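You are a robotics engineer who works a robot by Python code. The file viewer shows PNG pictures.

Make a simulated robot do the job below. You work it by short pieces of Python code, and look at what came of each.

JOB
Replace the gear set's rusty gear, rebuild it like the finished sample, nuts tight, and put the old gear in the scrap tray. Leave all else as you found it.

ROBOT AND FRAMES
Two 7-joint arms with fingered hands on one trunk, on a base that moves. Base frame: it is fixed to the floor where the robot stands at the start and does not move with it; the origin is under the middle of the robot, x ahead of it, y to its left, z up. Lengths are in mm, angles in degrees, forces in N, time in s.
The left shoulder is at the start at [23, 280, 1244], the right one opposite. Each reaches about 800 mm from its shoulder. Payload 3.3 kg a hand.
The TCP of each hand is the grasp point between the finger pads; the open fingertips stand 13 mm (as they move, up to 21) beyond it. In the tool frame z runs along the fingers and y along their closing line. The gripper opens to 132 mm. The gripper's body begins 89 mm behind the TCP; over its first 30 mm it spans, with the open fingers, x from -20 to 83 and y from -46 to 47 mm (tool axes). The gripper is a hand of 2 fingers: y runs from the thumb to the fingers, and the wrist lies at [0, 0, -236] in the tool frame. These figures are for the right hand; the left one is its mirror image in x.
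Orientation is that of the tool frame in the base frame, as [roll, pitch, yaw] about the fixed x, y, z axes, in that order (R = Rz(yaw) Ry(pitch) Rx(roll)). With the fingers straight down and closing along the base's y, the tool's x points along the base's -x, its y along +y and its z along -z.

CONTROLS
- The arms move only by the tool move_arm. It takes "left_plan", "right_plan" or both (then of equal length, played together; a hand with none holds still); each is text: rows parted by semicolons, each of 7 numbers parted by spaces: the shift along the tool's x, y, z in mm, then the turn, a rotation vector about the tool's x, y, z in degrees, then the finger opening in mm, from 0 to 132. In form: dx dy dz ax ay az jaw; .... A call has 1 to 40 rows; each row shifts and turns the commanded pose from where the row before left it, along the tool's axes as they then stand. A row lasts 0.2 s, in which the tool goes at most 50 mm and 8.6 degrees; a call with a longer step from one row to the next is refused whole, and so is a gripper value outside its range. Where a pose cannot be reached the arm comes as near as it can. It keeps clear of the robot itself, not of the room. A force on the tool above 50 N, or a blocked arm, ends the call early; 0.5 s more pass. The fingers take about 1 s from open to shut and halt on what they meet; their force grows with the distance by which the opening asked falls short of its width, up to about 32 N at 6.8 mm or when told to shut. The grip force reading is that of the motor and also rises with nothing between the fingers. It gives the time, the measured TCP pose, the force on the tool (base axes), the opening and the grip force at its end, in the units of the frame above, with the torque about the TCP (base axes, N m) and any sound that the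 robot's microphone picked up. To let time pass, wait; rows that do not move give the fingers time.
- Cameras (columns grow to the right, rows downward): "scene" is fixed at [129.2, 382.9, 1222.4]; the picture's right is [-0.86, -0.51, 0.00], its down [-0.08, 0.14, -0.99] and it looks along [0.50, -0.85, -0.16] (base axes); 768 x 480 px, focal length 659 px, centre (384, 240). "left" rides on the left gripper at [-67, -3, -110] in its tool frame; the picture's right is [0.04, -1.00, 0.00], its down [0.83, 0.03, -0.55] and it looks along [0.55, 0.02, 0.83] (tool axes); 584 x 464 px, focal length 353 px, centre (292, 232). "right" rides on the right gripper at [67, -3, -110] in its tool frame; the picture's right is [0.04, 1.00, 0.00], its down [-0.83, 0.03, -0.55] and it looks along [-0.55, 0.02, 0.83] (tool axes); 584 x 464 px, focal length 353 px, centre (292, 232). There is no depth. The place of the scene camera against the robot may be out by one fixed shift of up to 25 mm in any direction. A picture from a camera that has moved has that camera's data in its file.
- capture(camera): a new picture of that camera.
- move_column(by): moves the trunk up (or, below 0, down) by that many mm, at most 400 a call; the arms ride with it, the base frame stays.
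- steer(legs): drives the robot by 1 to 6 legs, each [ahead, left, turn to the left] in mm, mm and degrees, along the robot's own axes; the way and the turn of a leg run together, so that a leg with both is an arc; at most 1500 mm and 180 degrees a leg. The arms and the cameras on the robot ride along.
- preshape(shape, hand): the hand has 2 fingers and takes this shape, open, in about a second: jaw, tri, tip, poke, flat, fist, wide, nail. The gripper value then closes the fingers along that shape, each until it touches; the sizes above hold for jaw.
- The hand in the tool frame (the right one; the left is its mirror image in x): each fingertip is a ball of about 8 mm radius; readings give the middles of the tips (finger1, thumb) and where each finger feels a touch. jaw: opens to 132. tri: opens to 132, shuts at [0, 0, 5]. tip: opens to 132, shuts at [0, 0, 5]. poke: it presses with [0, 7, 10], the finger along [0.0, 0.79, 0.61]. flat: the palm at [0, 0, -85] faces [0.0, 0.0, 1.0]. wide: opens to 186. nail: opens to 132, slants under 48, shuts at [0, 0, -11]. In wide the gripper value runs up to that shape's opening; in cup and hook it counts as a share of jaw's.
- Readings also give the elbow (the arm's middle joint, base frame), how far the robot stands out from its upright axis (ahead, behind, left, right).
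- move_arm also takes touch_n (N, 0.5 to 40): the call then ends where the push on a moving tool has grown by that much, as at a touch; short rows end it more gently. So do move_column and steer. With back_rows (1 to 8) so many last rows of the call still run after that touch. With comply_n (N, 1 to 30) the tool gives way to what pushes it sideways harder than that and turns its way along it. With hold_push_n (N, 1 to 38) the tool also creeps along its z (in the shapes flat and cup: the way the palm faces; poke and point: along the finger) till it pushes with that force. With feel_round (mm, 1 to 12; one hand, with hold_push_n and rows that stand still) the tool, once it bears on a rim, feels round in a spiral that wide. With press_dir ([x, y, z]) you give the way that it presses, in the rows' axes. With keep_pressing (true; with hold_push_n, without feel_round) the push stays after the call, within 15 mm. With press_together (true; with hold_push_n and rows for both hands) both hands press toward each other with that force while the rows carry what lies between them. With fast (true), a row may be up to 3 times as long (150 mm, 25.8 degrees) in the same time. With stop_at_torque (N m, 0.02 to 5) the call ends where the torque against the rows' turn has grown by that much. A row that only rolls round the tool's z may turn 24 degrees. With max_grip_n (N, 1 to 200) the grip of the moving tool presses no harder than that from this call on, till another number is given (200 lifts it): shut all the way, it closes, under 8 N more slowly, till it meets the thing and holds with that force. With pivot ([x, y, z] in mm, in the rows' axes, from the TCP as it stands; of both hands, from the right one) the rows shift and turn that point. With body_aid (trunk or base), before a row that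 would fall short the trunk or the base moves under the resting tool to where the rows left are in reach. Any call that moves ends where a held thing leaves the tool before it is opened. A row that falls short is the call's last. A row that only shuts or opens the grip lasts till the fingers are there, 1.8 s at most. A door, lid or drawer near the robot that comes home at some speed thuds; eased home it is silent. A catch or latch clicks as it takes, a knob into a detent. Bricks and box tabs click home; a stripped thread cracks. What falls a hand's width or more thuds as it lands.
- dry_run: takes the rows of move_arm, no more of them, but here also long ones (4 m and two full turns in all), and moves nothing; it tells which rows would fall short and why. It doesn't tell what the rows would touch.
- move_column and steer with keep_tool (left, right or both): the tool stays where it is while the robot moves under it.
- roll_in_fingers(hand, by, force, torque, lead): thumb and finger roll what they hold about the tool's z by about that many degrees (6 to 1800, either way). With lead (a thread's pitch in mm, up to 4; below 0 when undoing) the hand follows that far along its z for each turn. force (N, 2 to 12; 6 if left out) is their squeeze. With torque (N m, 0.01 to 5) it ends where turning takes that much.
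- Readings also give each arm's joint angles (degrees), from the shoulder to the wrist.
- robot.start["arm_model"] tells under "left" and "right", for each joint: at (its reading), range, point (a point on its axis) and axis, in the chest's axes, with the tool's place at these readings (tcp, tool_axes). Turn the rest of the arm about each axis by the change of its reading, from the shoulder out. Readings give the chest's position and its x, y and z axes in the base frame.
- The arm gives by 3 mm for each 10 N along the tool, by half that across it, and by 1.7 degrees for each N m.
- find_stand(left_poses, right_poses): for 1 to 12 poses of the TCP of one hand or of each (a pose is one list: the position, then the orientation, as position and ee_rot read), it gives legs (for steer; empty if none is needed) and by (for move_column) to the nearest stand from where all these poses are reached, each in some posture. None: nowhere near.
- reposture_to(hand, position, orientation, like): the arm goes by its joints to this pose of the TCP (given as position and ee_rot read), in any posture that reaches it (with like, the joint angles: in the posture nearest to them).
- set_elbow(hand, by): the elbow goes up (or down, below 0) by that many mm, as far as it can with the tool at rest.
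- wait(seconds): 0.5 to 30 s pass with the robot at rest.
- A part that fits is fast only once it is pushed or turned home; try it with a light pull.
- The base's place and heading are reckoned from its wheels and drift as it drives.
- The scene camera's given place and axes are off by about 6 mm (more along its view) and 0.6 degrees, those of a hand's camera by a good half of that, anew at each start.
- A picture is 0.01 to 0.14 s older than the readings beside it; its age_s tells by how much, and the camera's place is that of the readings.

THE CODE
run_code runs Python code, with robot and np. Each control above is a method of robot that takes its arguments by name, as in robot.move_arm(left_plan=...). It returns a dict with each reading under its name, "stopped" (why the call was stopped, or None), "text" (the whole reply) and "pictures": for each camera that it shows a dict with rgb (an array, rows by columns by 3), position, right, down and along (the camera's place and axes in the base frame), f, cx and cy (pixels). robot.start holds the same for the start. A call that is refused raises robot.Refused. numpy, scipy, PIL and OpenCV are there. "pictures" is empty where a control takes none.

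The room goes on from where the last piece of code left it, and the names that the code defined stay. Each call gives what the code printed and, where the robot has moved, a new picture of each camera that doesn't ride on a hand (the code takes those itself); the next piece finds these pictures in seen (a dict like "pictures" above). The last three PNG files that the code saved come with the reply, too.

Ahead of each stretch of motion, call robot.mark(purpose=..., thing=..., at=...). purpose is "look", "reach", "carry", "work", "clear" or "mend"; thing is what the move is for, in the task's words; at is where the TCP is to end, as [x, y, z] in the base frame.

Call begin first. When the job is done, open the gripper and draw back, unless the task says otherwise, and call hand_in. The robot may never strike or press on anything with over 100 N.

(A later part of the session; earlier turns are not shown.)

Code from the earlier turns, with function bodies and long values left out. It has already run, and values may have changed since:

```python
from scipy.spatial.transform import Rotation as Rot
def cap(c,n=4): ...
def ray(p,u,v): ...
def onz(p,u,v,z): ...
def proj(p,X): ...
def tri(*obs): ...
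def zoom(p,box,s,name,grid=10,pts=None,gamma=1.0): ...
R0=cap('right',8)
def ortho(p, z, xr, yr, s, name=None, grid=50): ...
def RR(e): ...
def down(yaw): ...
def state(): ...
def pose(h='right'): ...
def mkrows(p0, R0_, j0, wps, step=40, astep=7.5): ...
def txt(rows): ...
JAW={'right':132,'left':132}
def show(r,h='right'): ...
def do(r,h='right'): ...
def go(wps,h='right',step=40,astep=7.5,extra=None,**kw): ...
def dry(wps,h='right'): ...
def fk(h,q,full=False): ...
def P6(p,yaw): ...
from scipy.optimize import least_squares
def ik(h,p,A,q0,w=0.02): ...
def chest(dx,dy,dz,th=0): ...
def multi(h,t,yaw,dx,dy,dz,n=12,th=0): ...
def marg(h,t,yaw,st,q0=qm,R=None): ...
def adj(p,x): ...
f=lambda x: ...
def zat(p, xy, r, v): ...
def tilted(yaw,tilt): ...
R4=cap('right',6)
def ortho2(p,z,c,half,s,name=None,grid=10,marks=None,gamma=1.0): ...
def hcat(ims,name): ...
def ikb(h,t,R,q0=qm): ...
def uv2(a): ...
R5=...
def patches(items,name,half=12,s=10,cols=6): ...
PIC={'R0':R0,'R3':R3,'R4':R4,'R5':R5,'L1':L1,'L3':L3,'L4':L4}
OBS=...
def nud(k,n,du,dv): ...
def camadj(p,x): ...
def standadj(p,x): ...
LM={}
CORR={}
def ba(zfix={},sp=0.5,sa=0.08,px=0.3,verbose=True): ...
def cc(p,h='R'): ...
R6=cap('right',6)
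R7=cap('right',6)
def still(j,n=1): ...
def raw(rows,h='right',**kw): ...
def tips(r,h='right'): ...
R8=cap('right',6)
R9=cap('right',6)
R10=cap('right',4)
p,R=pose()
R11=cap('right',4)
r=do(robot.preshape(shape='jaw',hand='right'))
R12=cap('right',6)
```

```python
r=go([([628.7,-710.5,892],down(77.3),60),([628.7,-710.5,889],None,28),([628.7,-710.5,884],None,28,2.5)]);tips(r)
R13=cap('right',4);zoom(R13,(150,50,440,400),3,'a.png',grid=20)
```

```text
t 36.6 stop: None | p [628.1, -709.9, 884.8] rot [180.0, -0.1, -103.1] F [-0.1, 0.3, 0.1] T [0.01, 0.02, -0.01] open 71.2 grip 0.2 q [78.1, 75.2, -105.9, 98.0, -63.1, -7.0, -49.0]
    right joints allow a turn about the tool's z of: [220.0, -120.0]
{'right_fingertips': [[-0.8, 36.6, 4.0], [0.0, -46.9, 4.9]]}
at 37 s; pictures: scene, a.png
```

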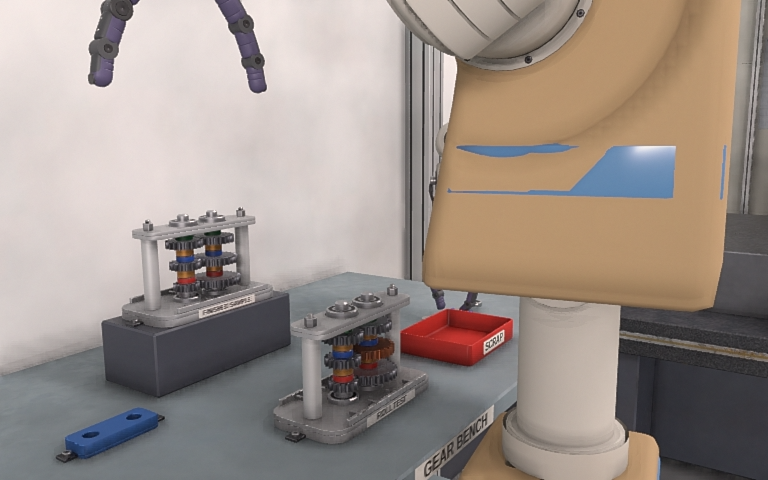

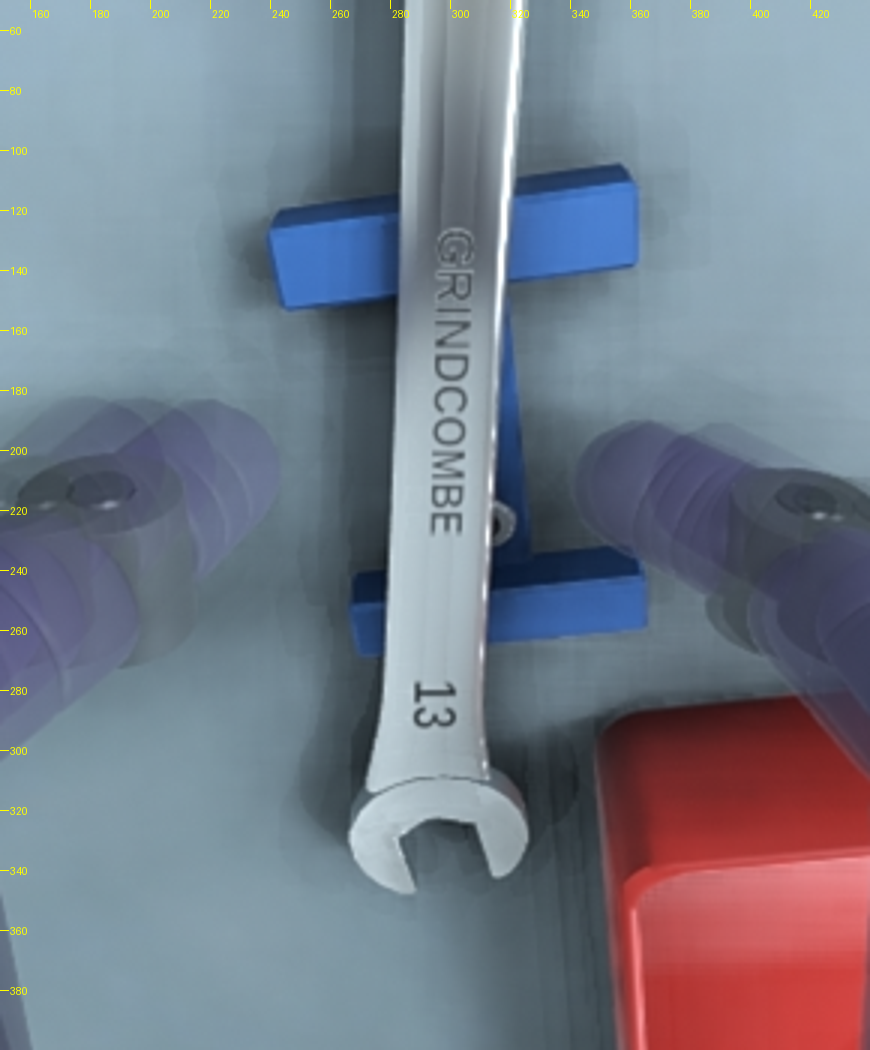

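```python
r=go([([628.5,-710.2,877],None,28,4)],extra=still(28,1));tips(r)
r=raw(still(0,2));tips(r)
R14=cap('right',4);zoom(R14,(150,50,440,400),3,'a.png',grid=20)
```

```text
t 38.2 stop: None | p [628.2, -711.3, 878.2] rot [180.0, -0.1, -103.1] F [0.6, 0.1, 0.3] T [-0.01, -0.01, -0.02] open 26.6 grip 0.0 q [76.9, 74.6, -106.2, 96.8, -61.5, -7.0, -49.7]
    right joints allow a turn about the tool's z of: [220.0, -120.0]
{'right_fingertips': [[0.1, 23.4, 5.5], [-0.2, -22.8, 4.8]]}
t 40.1 stop: None | p [627.9, -711.5, 878.2] rot [179.9, -0.1, -103.1] F [-1.9, 0.3, -0.9] T [-0.01, 0.0, 0.05] open 8.8 grip 32.0 q [76.9, 74.6, -106.2, 96.7, -61.6, -7.0, -49.7]
    right joints allow a turn about the tool's z of: [220.0, -120.0]
{'right_fingertips': [[-0.2, 13.5, 5.0], [0.2, -10.3, 3.3]], 'right_touch': [[0.0, 7.4, 5.3], [-0.1, -5.8, 3.6]]}
at 40 s; pictures: scene, a.png
```

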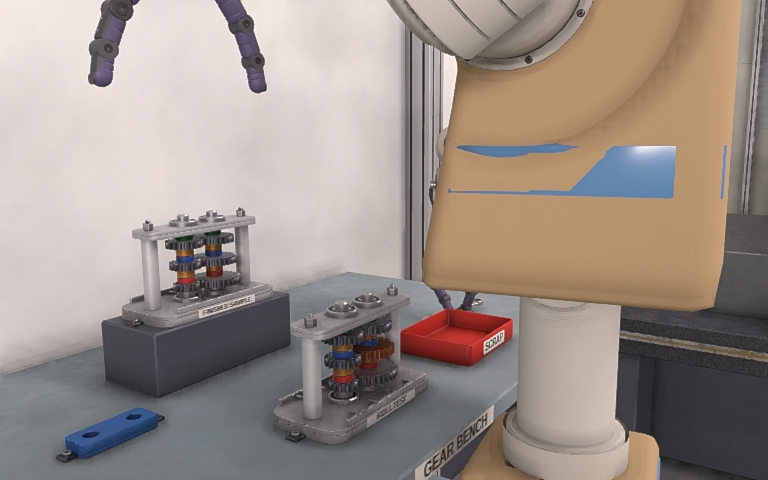

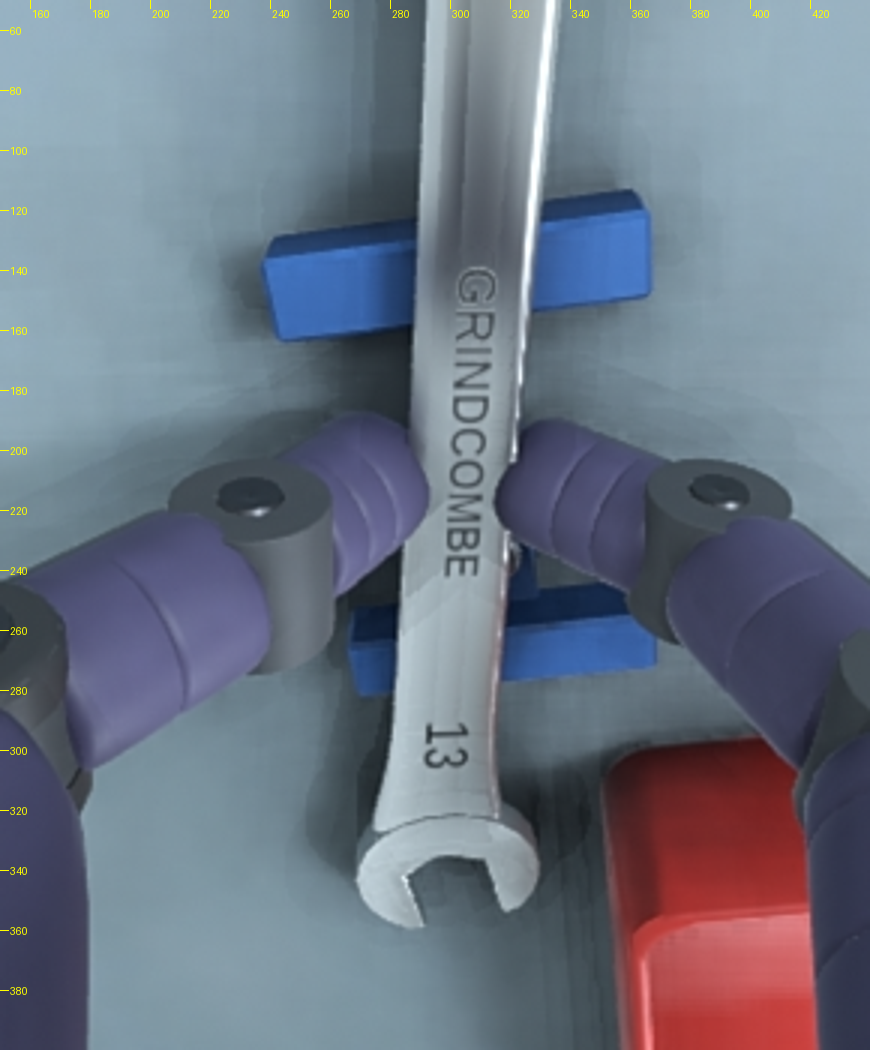

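```python
WREST=pose()
robot.mark(purpose='carry',thing='spanner',at=[636,-442,1016])
r=go([([628,-711,890],None,0,6),([630,-700,930],down(80),0,20),([640,-620,1005],down(100),0,30),([638,-446,1022],down(131),0,30)]);tips(r)
R15=cap('right',6);L15=cap('left',4);S15=cap('scene',6)
zoom(R15,(150,150,440,450),4,'a.png',grid=20);zoom(S15,(330,240,430,320),10,'b.png')
```

```text
t 44.1 stop: None | p [640.4, -447.9, 1020.6] rot [180.0, 0.1, -48.8] F [-0.4, -0.2, -0.1] T [0.02, 0.01, 0.0] open 8.8 grip 32.2 q [110.3, 34.6, -114.3, 122.3, -70.7, 7.1, -39.4]
    right joints allow a turn about the tool's z of: [210.0, -130.0]
{'right_fingertips': [[-0.5, 11.4, 5.6], [-0.6, -10.0, 3.9]], 'right_touch': [[0.3, 7.4, 5.1], [0.1, -5.4, 4.4]]}
at 44 s; pictures: scene, a.png, b.png
```

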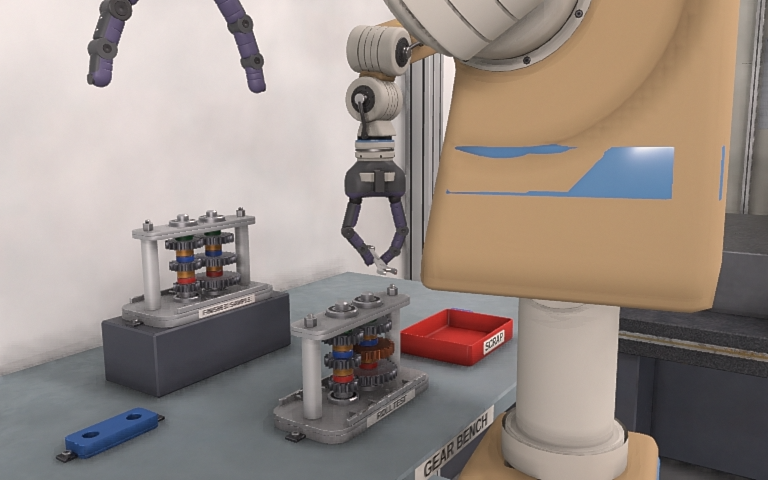

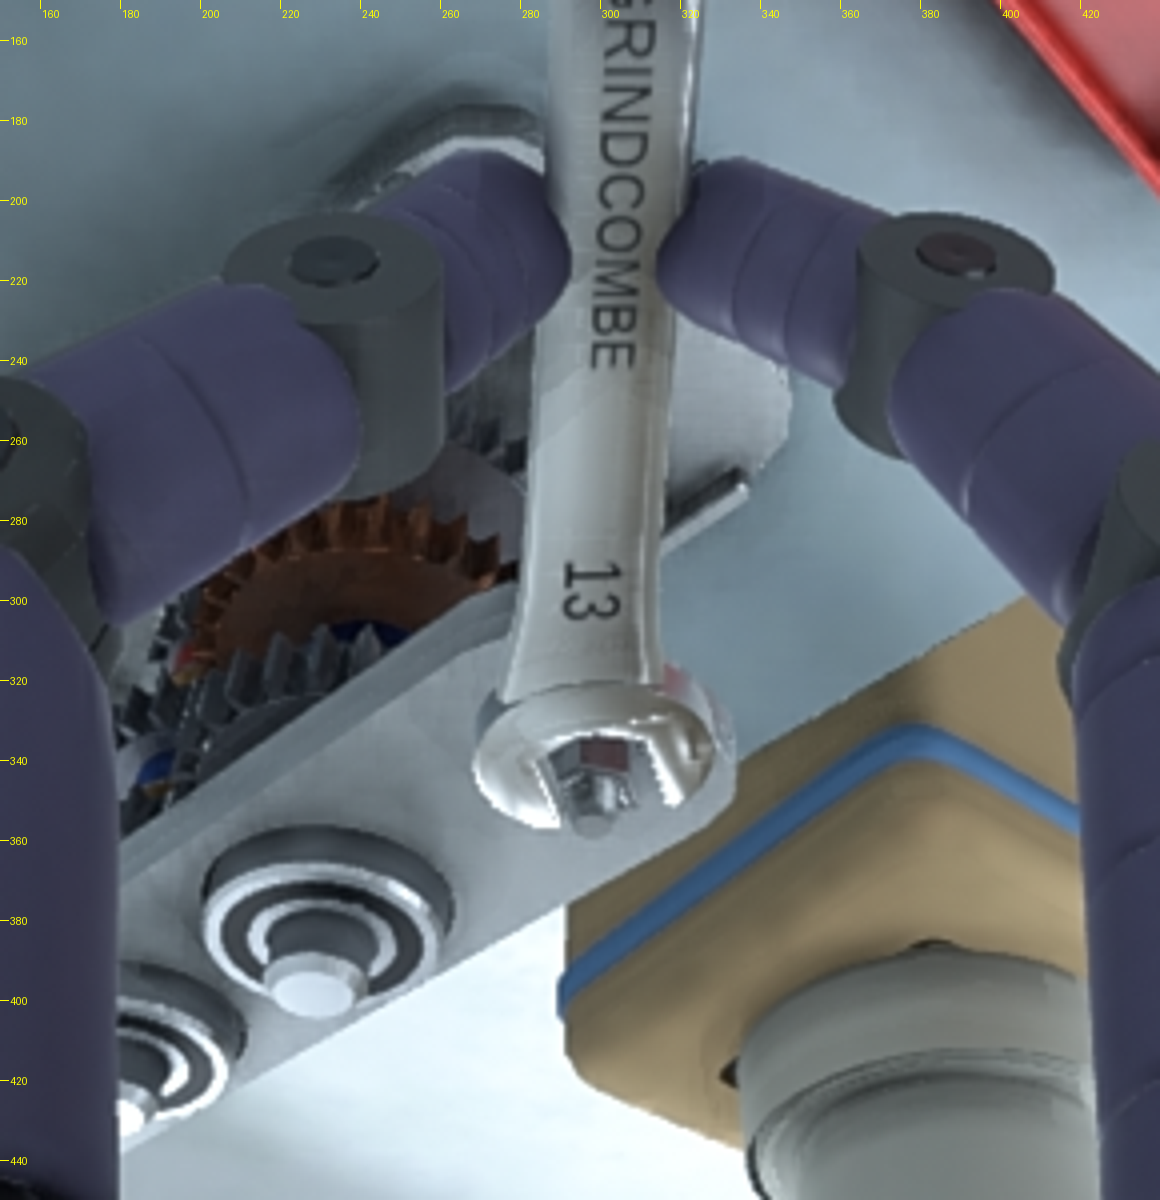

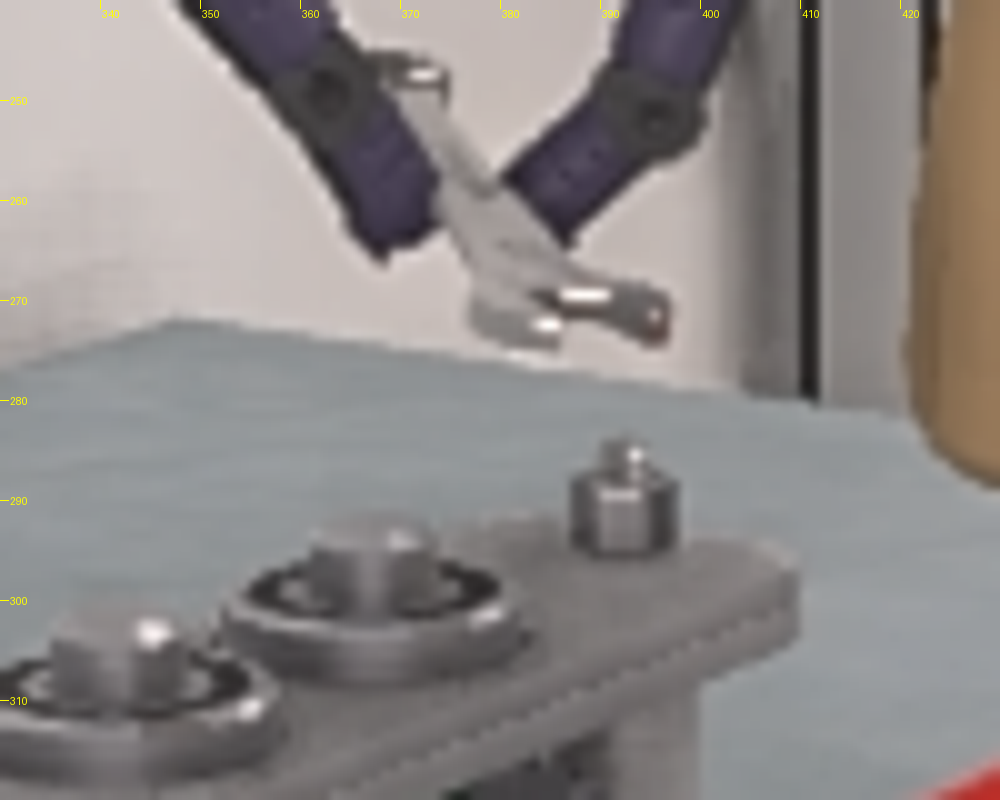

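```python
zoom(R15,(262,280,342,370),13,'a.png',grid=5);zoom(R12,(258,250,330,335),13,'b.png',grid=5)
PIC['R15']=R15
OBS['R15']={'studR':(298,355.8),'shR':(228.3,398)}
patches([(f'{k} {n}',PIC[k],*uv) for k in ['R15'] for n,uv in OBS[k].items()]+[('G',R12,298,117),('G',R15,308,143),('E',R12,296,204),('E',R15,303,237)],'c.png',half=15,s=8)
```

```text
at 44 s; pictures: a.png, b.png, c.png
```

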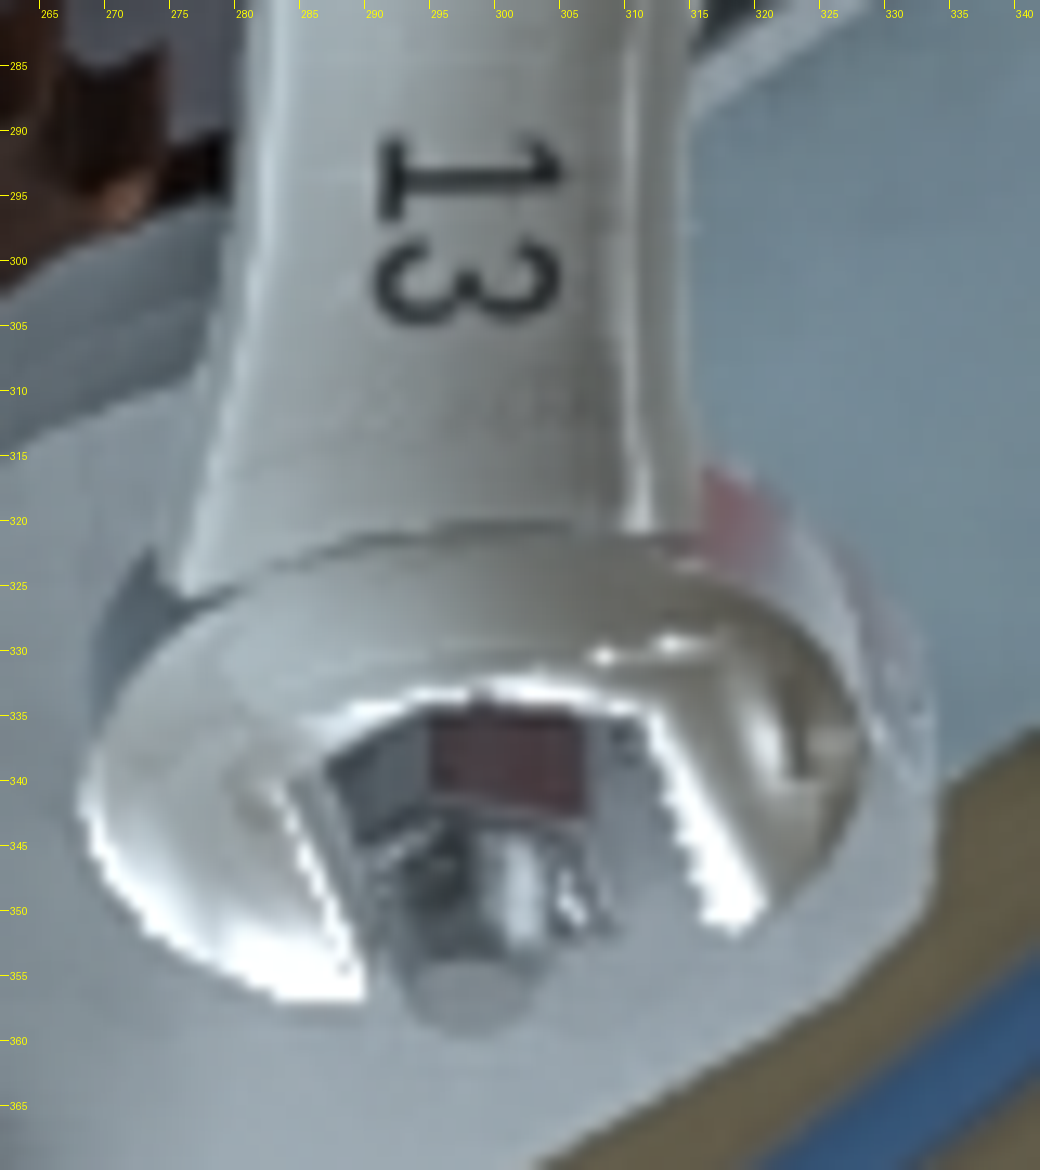

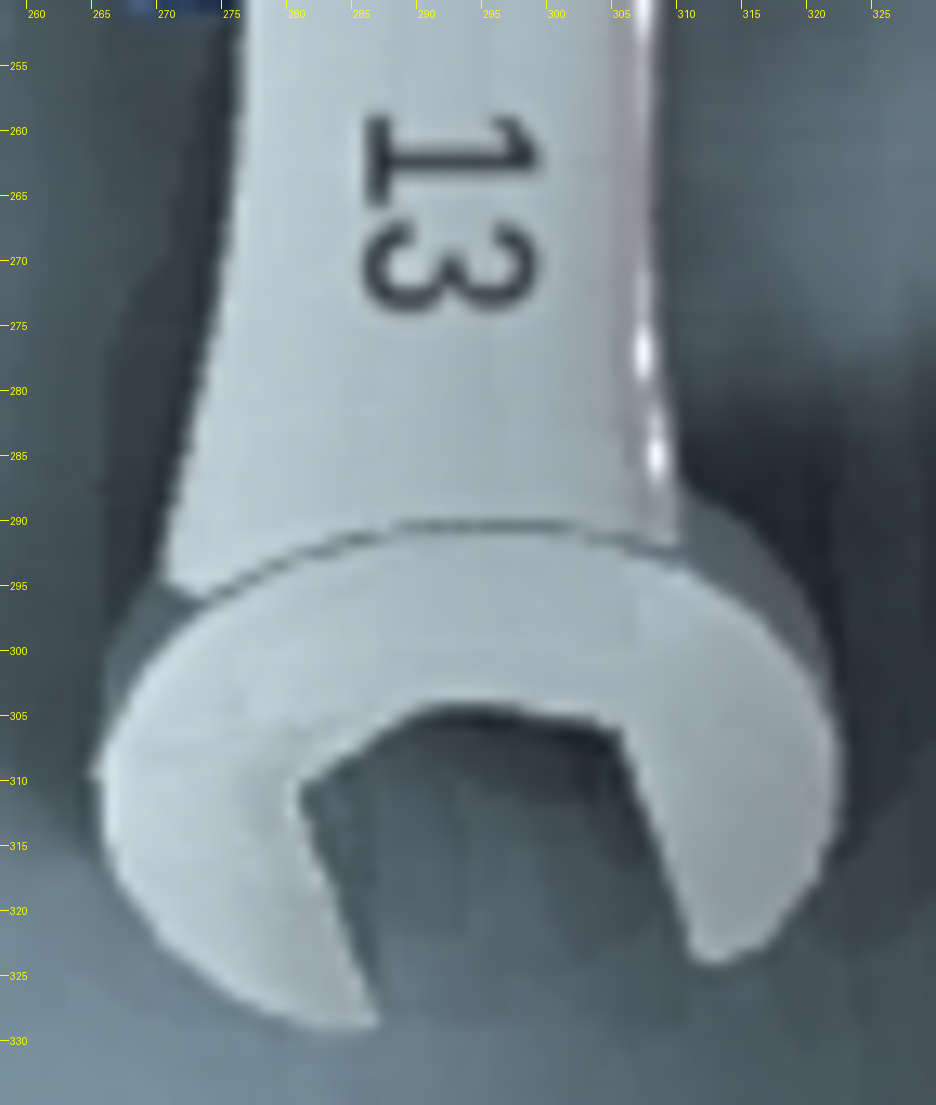

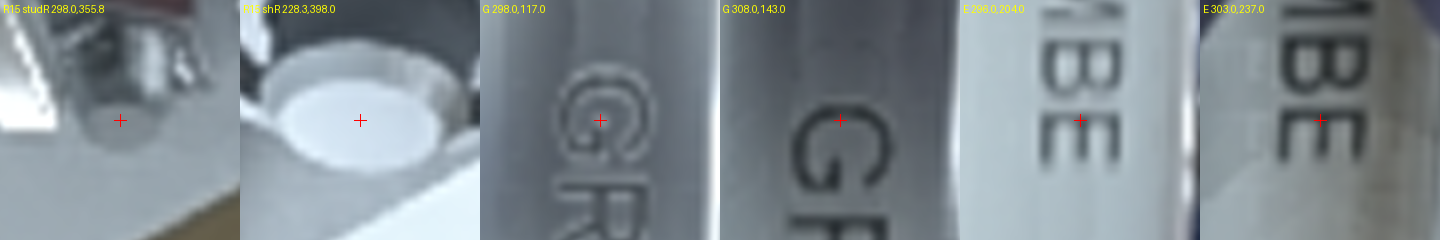

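```python
nud('R15','studR',0,0.7);nud('R15','shR',0,0.8)
nud('R6','rs1',0.3,0.8);nud('R6','rs2',0.9,1.0);nud('R6','w13',-0.2,-0.2);nud('R7','w13',0.1,0);nud('R9','b1',0.3,0)
ba(verbose=False)
for n in ['studR','studL','shR','shL','b1']: print(n,LM[n])
# spanner model from the picture on the rest
k12={'tipA':(287,328.7,875.5),'tipB':(311.3,323,875.5),'thA':(280.8,310.4,875.5),'thB':(305.8,306.1,875.5),'w13':(292.7,266.5,875),'G':(298.5,116.5,875),'E':(296,206,875)}
WM={n:onz(cc(R12),*v) for n,v in k12.items()}
ax=(WM['tipA']+WM['tipB']-WM['thA']-WM['thB']);ax/=np.linalg.norm(ax)
print('jaw dir',np.degrees(np.arctan2(ax[1],ax[0])),'width',np.linalg.norm(WM['thA']-WM['thB']),np.linalg.norm(WM['tipA']-WM['tipB']),'depth',np.linalg.norm(WM['tipA']-WM['thA']))
seat=(WM['thA']+WM['thB'])/2+ax*3.8;seat[2]=872.7
Bw=np.array([ax,np.cross([0,0,1],ax),[0,0,1]]).T
WL={n:Bw.T@(v-seat) for n,v in WM.items()};print(WL)
def pnp(p,model,obs,T0,prior=None):
    ns=list(obs);M=np.array([model[n] for n in ns]);U=np.array([obs[n] for n in ns])
    def f(x):
        r=(proj(p,(Rot.from_rotvec(np.radians(x[3:]))*T0[1]).apply(M)+T0[0]+x[:3])-U).ravel()/0.4
        return np.r_[r,x/(prior if prior is not None else 100)]
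    s=least_squares(f,np.zeros(6));sig=np.sqrt(np.diag(np.linalg.inv(s.jac.T@s.jac)))
    print('rms',np.sqrt((s.fun[:-6]**2).mean())*0.4,'sig',sig)
    return T0[0]+s.x[:3],Rot.from_rotvec(np.radians(s.x[3:]))*T0[1]
p,R=pose()
o15={'tipA':(290,356.8),'tipB':(316.2,350.8),'thA':(284.3,339.6),'thB':(310.8,335),'w13':(298,297.7),'G':(308.2,146.4),'E':(303.2,239)}
sp,sR=pnp(cc(R15),WL,o15,(p+76*uv2(131)-[0,0,5],Rot.from_euler('z',146,degrees=True)))
print(sp,sR.as_euler('xyz',degrees=True));WH=(R.inv().apply(sp-p),R.inv()*sR);print('in hand',WH[0])
Sc=CORR['S0'];Sc=dict(Sc,rgb=S15['rgb'])
pts=sR.apply(np.array([WL[n] for n in ['tipA','tipB','thA','thB']]+[WL[n]-[0,0,5.6] for n in ['tipA','tipB']]))+sp
zoom(Sc,(360,255,420,305),16,'a.png',pts=list(proj(Sc,pts))+list(proj(Sc,np.array([LM['studR']]))))
```

```text
cost 28.7
{'R': array([-1.08,  0.1 , -1.76, -0.16, -0.71, -0.2 ]), 'L': array([-0.61,  1.55,  2.63, -0.05,  0.11,  0.07]), 'S': array([-11.69,   6.94, -16.39,  -0.53,   0.48,   0.08])}
sig [0.76 1.5  1.97 0.12 0.13 0.15 1.85 1.88 2.22 0.12 0.16 0.17]
drift [[-0.06 -1.27  0.39]
 [ 1.36  0.44  0.36]]
R0 rms 0.16 pn [-0.    0.2  -0.33 -0.02  0.01 -0.02]
L1 rms 0.09 pn [-0.01 -0.03  0.07  0.01 -0.01  0.  ]
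L3 rms 0.16 pn [ 0.11 -0.03  0.08 -0.01  0.04 -0.02]
R3 rms 0.07 pn [-0.08  0.09 -0.22 -0.   -0.02  0.01]
R4 rms 0.11 pn [ 0.09  0.16  0.01 -0.07 -0.01 -0.01]
R5 rms 0.15 pn [ 0.22  0.07 -0.1  -0.01  0.03 -0.01]
L4 rms 0.15 pn [-0.11  0.1  -0.08 -0.   -0.02  0.03]
S0 rms 0.23 pn [-0.01  0.01 -0.02 -0.01  0.01  0.  ]
R9 rms 0.1 pn [ 0.03 -0.03 -0.02  0.    0.01  0.  ]
R6 rms 0.08 pn [-0.3  -0.55  0.45  0.07 -0.06  0.03]
R7 rms 0.06 pn [-0.38  0.51 -0.11 -0.03 -0.02  0.01]
R15 rms 0.07 pn [ 0.39 -0.52  0.3   0.06  0.04 -0.01]
studR [ 568.7 -372.6 1002.9]
studL [ 579.  -196.9 1002.5]
shR [ 572.5 -312.  1004.2]
shL [ 575.7 -257.2 1003.8]
b1 [ 647.9 -677.1  870.4]
jaw dir 92.42700607352313 width 13.49194247926281 13.98602896383174 depth 14.458703689327297
{'tipA': array([10.7, -7. ,  2.8]), 'tipB': array([9.2, 7. , 2.8]), 'thA': array([-3.7, -6.7,  2.8]), 'thB': array([-3.9,  6.7,  2.8]), 'w13': array([-30.8,   6.1,   2.3]), 'G': array([-99.6,  24.6,   2.3]), 'E': array([-62.9,  15.2,   2.3])}
rms 0.1938603724134041 sig [0.4 0.4 0.4 0.8 0.8 0.1]
[ 589.8 -394.3 1015.2] [ -1.3   3.4 146.2]
in hand [-73.7   2.8   5.5]
at 44 s; pictures: a.png
```

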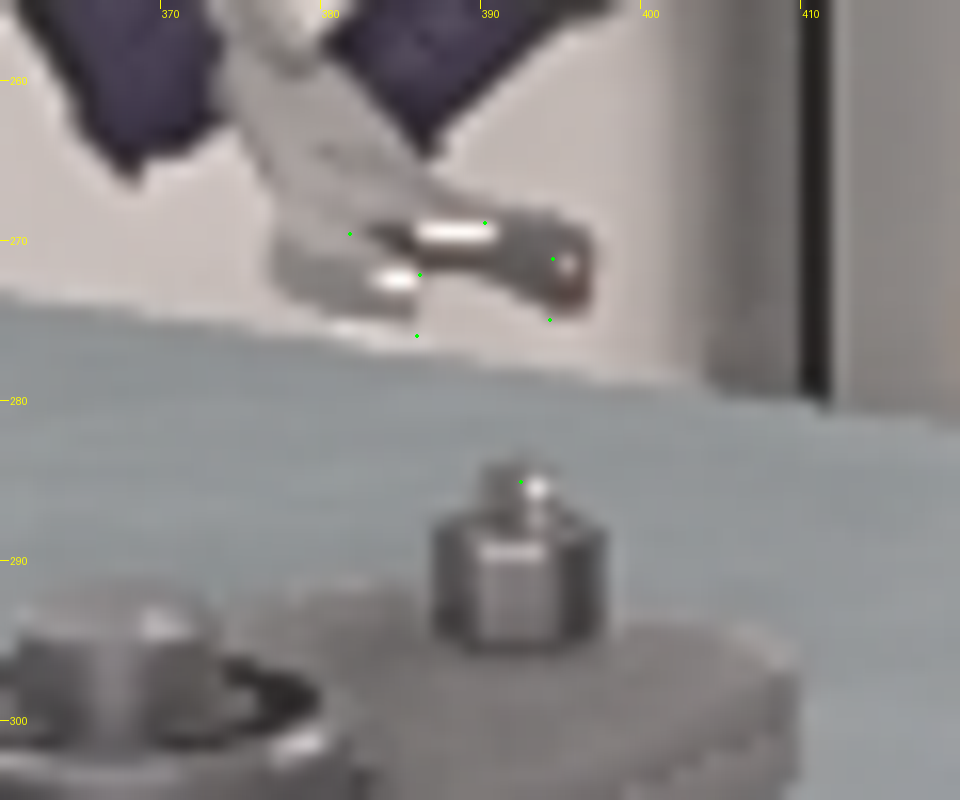

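```python
WHp=WH[0]+np.array([0,0,-1.0])   # scene picture shows the head 1 mm higher
def tcp_for_seat(seat,yaw): return np.array(seat)-down(yaw).apply(WHp)
nutR=np.array([568.7,-372.6,994.3]);nutL=np.array([579.0,-196.9,994.1])
t=tcp_for_seat(nutR-18*uv2(146.6),131.5);print(t)
robot.mark(purpose='work',thing='right nut',at=list(tcp_for_seat(nutR,131.5)))
r=go([(t+[0,0,6],down(131.5),0,10),(t,None,0,3)])
R16=cap('right',6);S16=cap('scene',6)
p,R=pose();print('seat',p+R.apply(WHp))
zoom(R16,(262,290,342,400),10,'a.png',grid=5,pts=proj(cc(R16),np.array([LM['studR']])));zoom(S16,(360,265,420,310),16,'b.png')
```

```text
[ 634.6 -435.8  998.8]
t 45.4 stop: None | p [633.2, -436.0, 999.2] rot [179.9, 0.1, -48.3] F [0.0, 0.2, -1.1] T [-0.03, -0.01, 0.01] open 8.8 grip 32.4 q [106.5, 31.8, -114.8, 121.9, -69.2, 3.4, -37.7]
    right joints allow a turn about the tool's z of: [210.0, -130.0]
seat [ 582.1 -382.8  994.8]
at 45 s; pictures: scene, a.png, b.png
```

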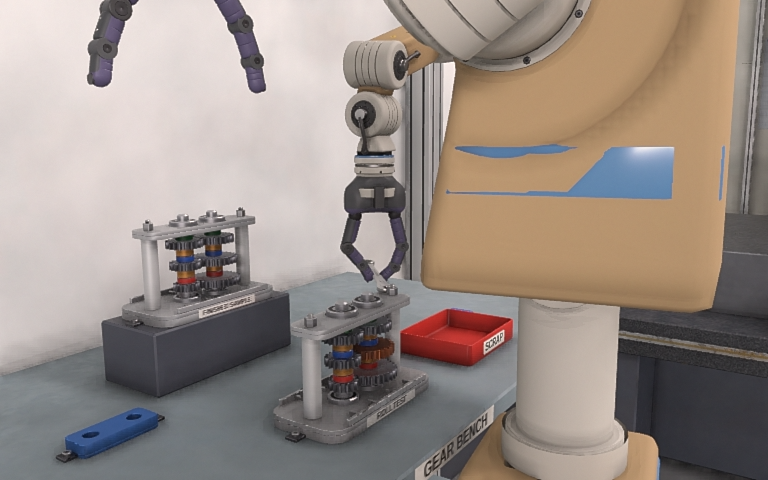

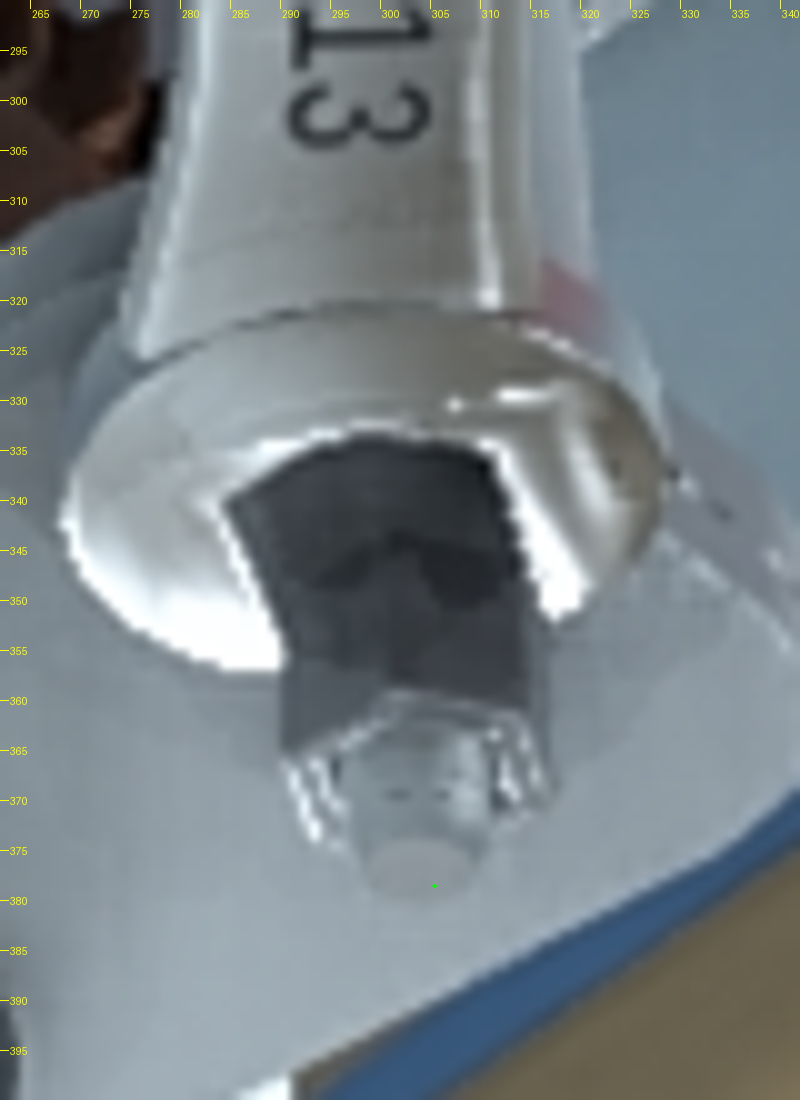

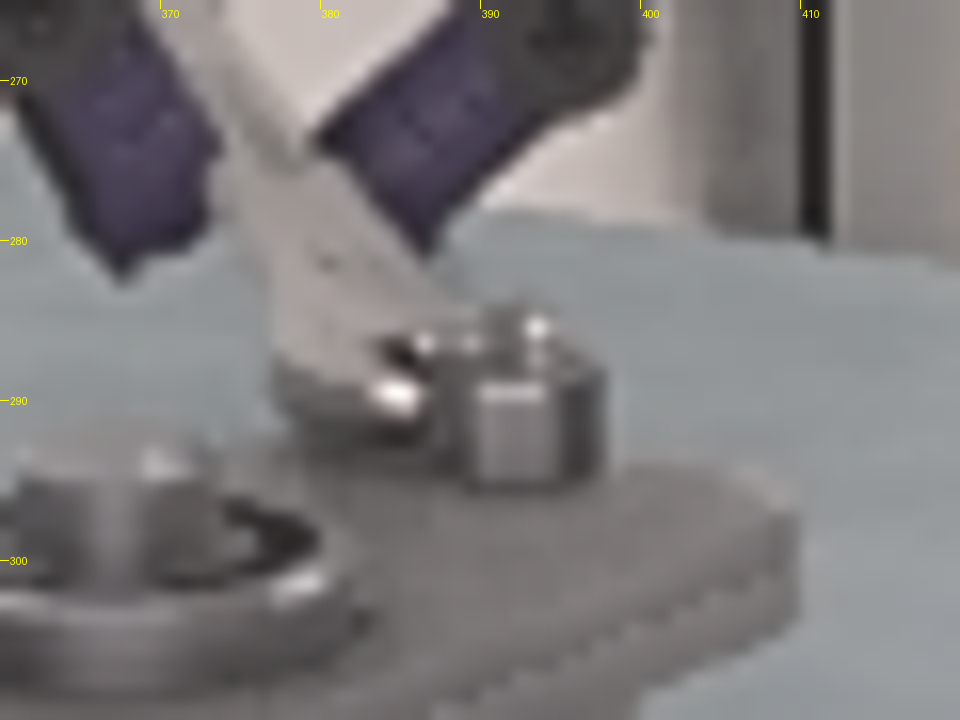

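```python
c16=cc(R16)
def jawrel(c,tipA,tipB,thA,thB,stud,zs=1002.9):
    p,R=pose()
    sp,sR=pnp(c,WL,dict(tipA=tipA,tipB=tipB,thA=thA,thB=thB),(p+R.apply(WHp),R*WH[1]),prior=np.array([3,3,0.2,0.5,0.5,2]))
    n=onz(c,*stud,zs);d=sR.inv().apply(np.r_[n[:2]-sp[:2],0])
    print('seat',sp,'dir',sR.as_euler('xyz',degrees=True),'nut',n,'nut in jaw frame',d.round(2));return sp,sR,n
sp,sR,n=jawrel(c16,(290.3,356.8),(316,351),(284.2,339.8),(310.6,335.2),(304,377.2))
print([onz(c16,*q,998.3) for q in [(290,365.3),(301,359),(314.7,361),(317.5,370)]])
ortho2(c16,998,(575,-377),25,20,'a.png',grid=5)
```

```text
rms 0.41628795462383156 sig [0.2 0.2 0.2 0.4 0.4 0.7]
seat [ 586.  -385.4  994.7] dir [ -1.2   3.5 146.7] nut [ 570.1 -372.9 1002.9] nut in jaw frame [20.1 -1.8  1.2]
[array([ 577.3, -370.2,  998.3]), array([ 576.9, -377.7,  998.3]), array([ 570.9, -381.4,  998.3]), array([ 564.6, -377.3,  998.3])]
at 45 s; pictures: a.png
```

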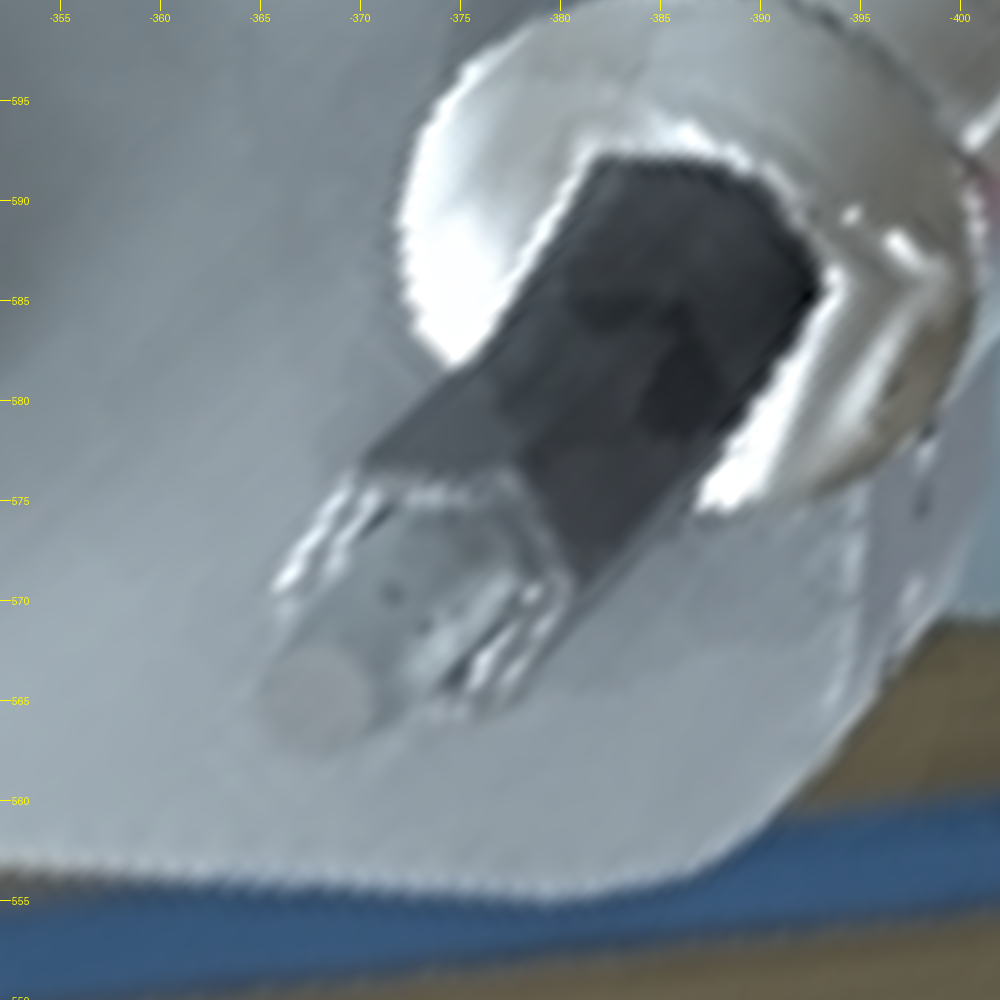

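```python
r=robot.capture(camera='right');print(r['text'])
def toolpose(p,h='right'):
    B=np.array([p['right'],p['down'],p['along']],float).T
    return Rot.from_matrix(B@BT[h].T),np.array(p['position'])
BT={'right':RR(robot.start['right_ee_rot']).inv().as_matrix()@np.array([R0['right'],R0['down'],R0['along']]).T}
for q in [R15,R16]:
    Rt,c=toolpose(q);print(c-Rt.apply([67,-3,-110]),Rt.as_euler('xyz',degrees=True))
print(WH[0],WHp,pose()[0])
```

```text
taken
[ 641.1 -448.5 1022. ] [179.8   0.1 -48.8]
[ 634.5 -436.   997.7] [179.9   0.2 -48.3]
[-73.7   2.8   5.5] [-73.7   2.8   4.5] [ 633.2 -436.   999.2]
at 45 s; pictures: none, as the robot has not moved
```

```python
for nm,q,rd in [('R0',R0,[278.8,-301,1121.8]),('R4',R4,[598.7,-511.1,1192]),('R5',R5,[782.8,-630.6,1019.5]),('R6',R6,[787.7,-639.8,900.8]),('R7',R7,[787.3,-638,856.8]),('R8',R8,[787.7,-638,856.1]),('R9',R9,[784.7,-638.3,887.6]),('R10',R10,[627.4,-707.9,893.7]),('R11',R11,[627.6,-706.6,868.8]),('R12',R12,[627.4,-707.3,894.2]),('R13',R13,[628.1,-709.9,884.8]),('R14',R14,[627.9,-711.5,878.2]),('R15',R15,[640.4,-447.9,1020.6]),('R16',R16,[633.2,-436,999.2])]:
    Rt,c=toolpose(q);t=c-Rt.apply([67,-3,-110]);print(nm,t,t-rd,Rt.inv().apply(t-rd),Rt.as_euler('xyz',degrees=True))
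for i in range(3): print(robot.capture(camera='right')['pictures']['right']['position'])
```

```text
R0 [ 279.8 -300.  1120.3] [ 1.   1.  -1.5] [-1.   1.   1.5] [179.9   0.1 179.9]
R4 [ 599.2 -511.1 1190.7] [ 0.5  0.  -1.3] [-0.5 -0.   1.3] [ 179.8    0.  -173.8]
R5 [ 781.9 -631.8 1019. ] [-0.9 -1.2 -0.5] [-0.6  1.4  0.5] [-180.     0.2  -10.9]
R6 [ 785.5 -641.9  901.3] [-2.2 -2.1  0.5] [-1.8  2.5 -0.5] [180.    0.1 -11.8]
R7 [ 787.5 -639.3  856.3] [ 0.2 -1.3 -0.5] [0.4 1.3 0.5] [179.6  -0.2 -11.8]
R8 [ 787.1 -638.9  855. ] [-0.6 -0.9 -1.1] [-0.4  1.   1.1] [179.6  -0.1 -11.9]
R9 [ 786.2 -639.1  888.4] [ 1.5 -0.8  0.8] [ 1.6  0.5 -0.8] [179.7  -0.2 -11.9]
R10 [ 627.3 -708.1  893.1] [-0.1 -0.2 -0.6] [0.2 0.1 0.6] [ 179.8   -0.1 -103.1]
R11 [ 627.2 -707.7  868.1] [-0.4 -1.1 -0.7] [1.2 0.2 0.7] [ 179.7   -0.1 -103.1]
R12 [ 627.4 -708.3  895.6] [-0.  -1.   1.4] [ 1.  -0.2 -1.4] [ 179.8   -0.  -103.1]
R13 [ 627.2 -710.1  884.4] [-0.9 -0.2 -0.4] [0.4 0.8 0.4] [ 179.8   -0.  -103. ]
R14 [ 627.7 -711.3  876.7] [-0.2  0.2 -1.5] [-0.1  0.2  1.5] [ 179.7   -0.1 -103.1]
R15 [ 641.1 -448.5 1022. ] [ 0.7 -0.6  1.4] [ 0.9 -0.1 -1.4] [179.8   0.1 -48.8]
R16 [ 634.5 -436.   997.7] [ 1.3 -0.  -1.5] [ 0.9 -0.9  1.5] [179.9   0.2 -48.3]
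[ 681.7 -484.2 1107.4]
[ 681.7 -484.2 1107.4]
[ 681.7 -484.2 1107.4]
at 45 s; pictures: none, as the robot has not moved
```

```python
def rel(ds,h='right',jaw=None,**kw):
    # ds: list of (base-frame shift, rows)
    p,R=pose(h);rows=[];j=JAW[h] if jaw is None else jaw
    for d,n in ds: rows+=[list(R.inv().apply(np.array(d,float)/n))+[0,0,0,j]]*n
    return raw(rows,h,**kw)
r=rel([(2*uv2(146.6)-0.4*uv2(236.6),1),(17*uv2(146.6),8)],touch_n=4);tips(r)
R17=cap('right',6);S17=cap('scene',6)
zoom(R17,(262,290,342,400),10,'a.png',grid=5);zoom(S17,(360,265,420,310),16,'b.png')
```

```text
t 46.9 stop: stopped in row 5 (right hand): the force on the tool changed by as much as was asked; the commanded pose now lies on the row's line, as far along as the tool got | p [631.0, -433.0, 999.7] rot [180.0, 0.1, -48.4] F [1.4, -1.2, 0.1] T [-0.02, -0.03, 0.0] open 9.4 grip 32.1 q [106.5, 31.4, -114.3, 122.8, -69.5, 3.2, -36.2]
    right joints allow a turn about the tool's z of: [210.0, -140.0] / stopped in row 5 (right hand): the force on the tool changed by as much as was asked; the commanded pose now lies on the row's line, as far along as the tool got
{'right_fingertips': [[-0.5, 11.4, 5.6], [-0.6, -10.0, 3.9]], 'right_touch': [[0.2, 8.2, 4.7], [0.1, -6.1, 3.8]]}
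at 47 s; pictures: scene, a.png, b.png
```

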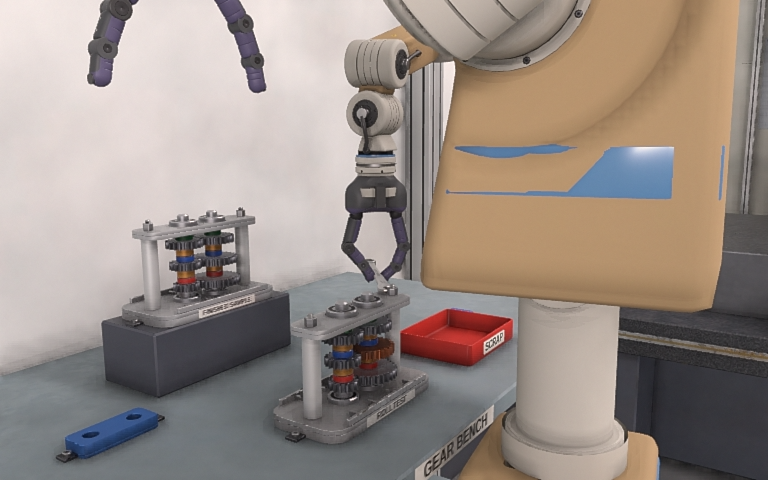

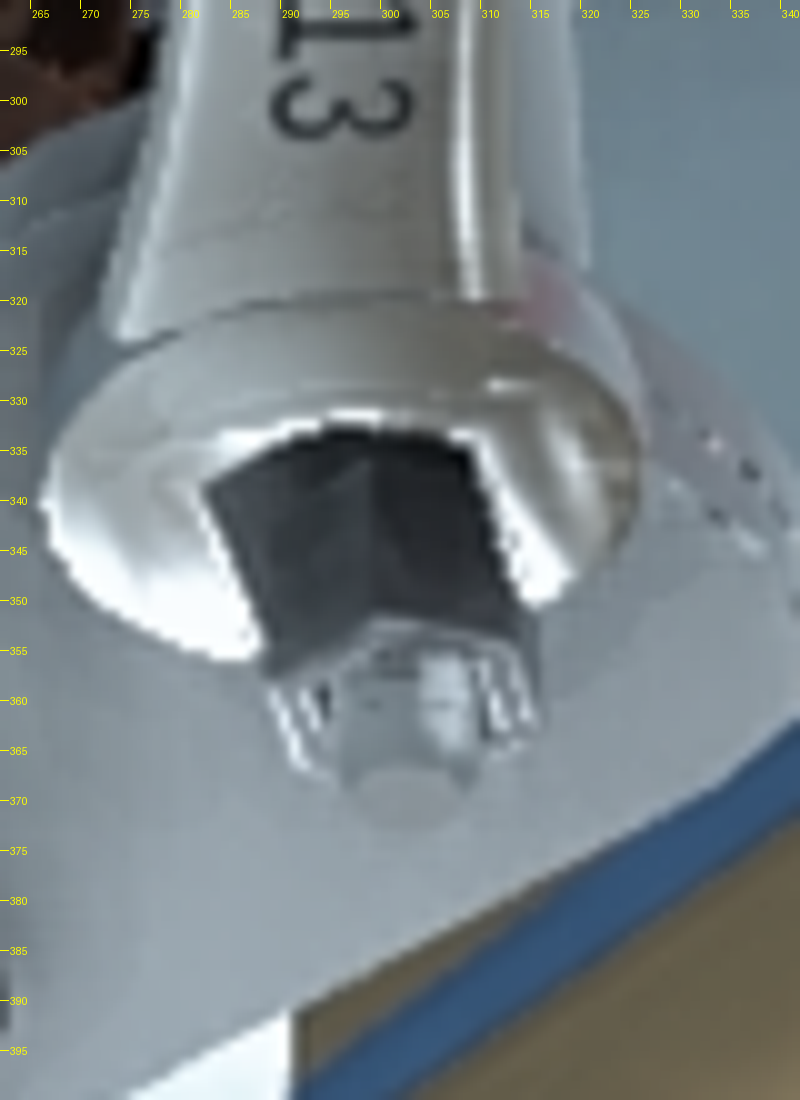

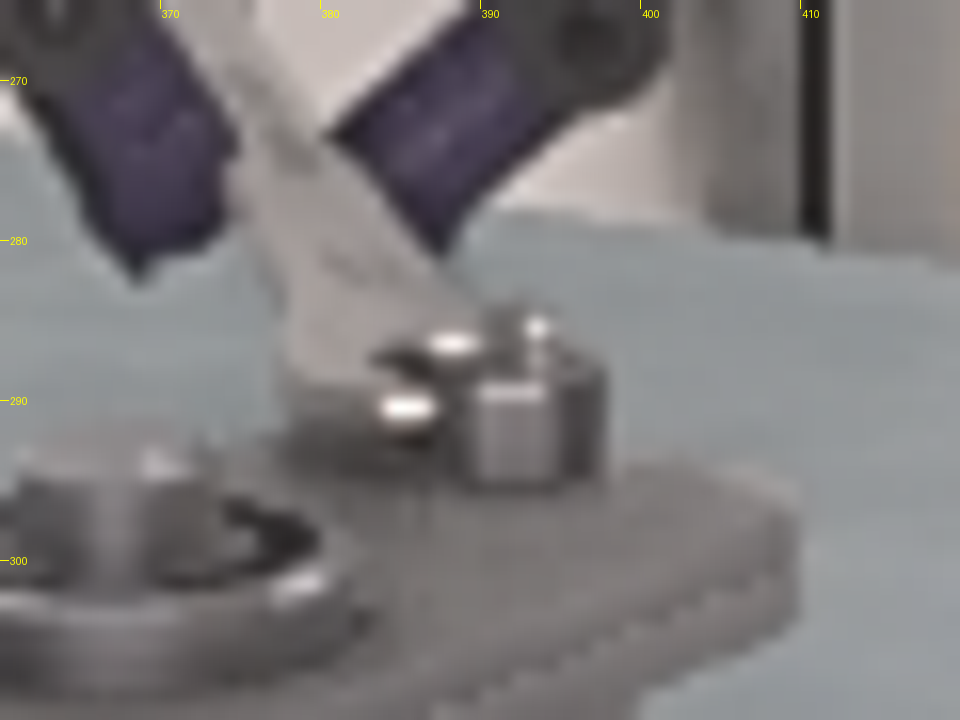

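```python
r=rel([(1*uv2(146.6)-0.6*uv2(236.6),1),(14*uv2(146.6),8)],touch_n=7);tips(r)
R18=cap('right',6);S18=cap('scene',6)
zoom(R18,(262,290,342,400),10,'a.png',grid=5);zoom(S18,(360,265,420,310),16,'b.png')
```

```text
t 48.2 stop: stopped in row 4 (right hand): the force on the tool changed by as much as was asked; the commanded pose now lies on the row's line, as far along as the tool got | p [630.2, -431.7, 998.2] rot [179.9, 0.0, -48.4] F [3.3, -3.1, -0.3] T [-0.05, -0.01, 0.01] open 9.5 grip 31.7 q [106.3, 31.1, -114.2, 122.8, -69.6, 3.0, -36.0]
    right joints allow a turn about the tool's z of: [210.0, -140.0] / stopped in row 4 (right hand): the force on the tool changed by as much as was asked; the commanded pose now lies on the row's line, as far along as the tool got
{'right_fingertips': [[-0.5, 11.4, 5.6], [-0.6, -10.0, 3.9]], 'right_touch': [[-0.2, 8.1, 5.3], [-0.2, -5.9, 3.5]]}
at 48 s; pictures: scene, a.png, b.png
```

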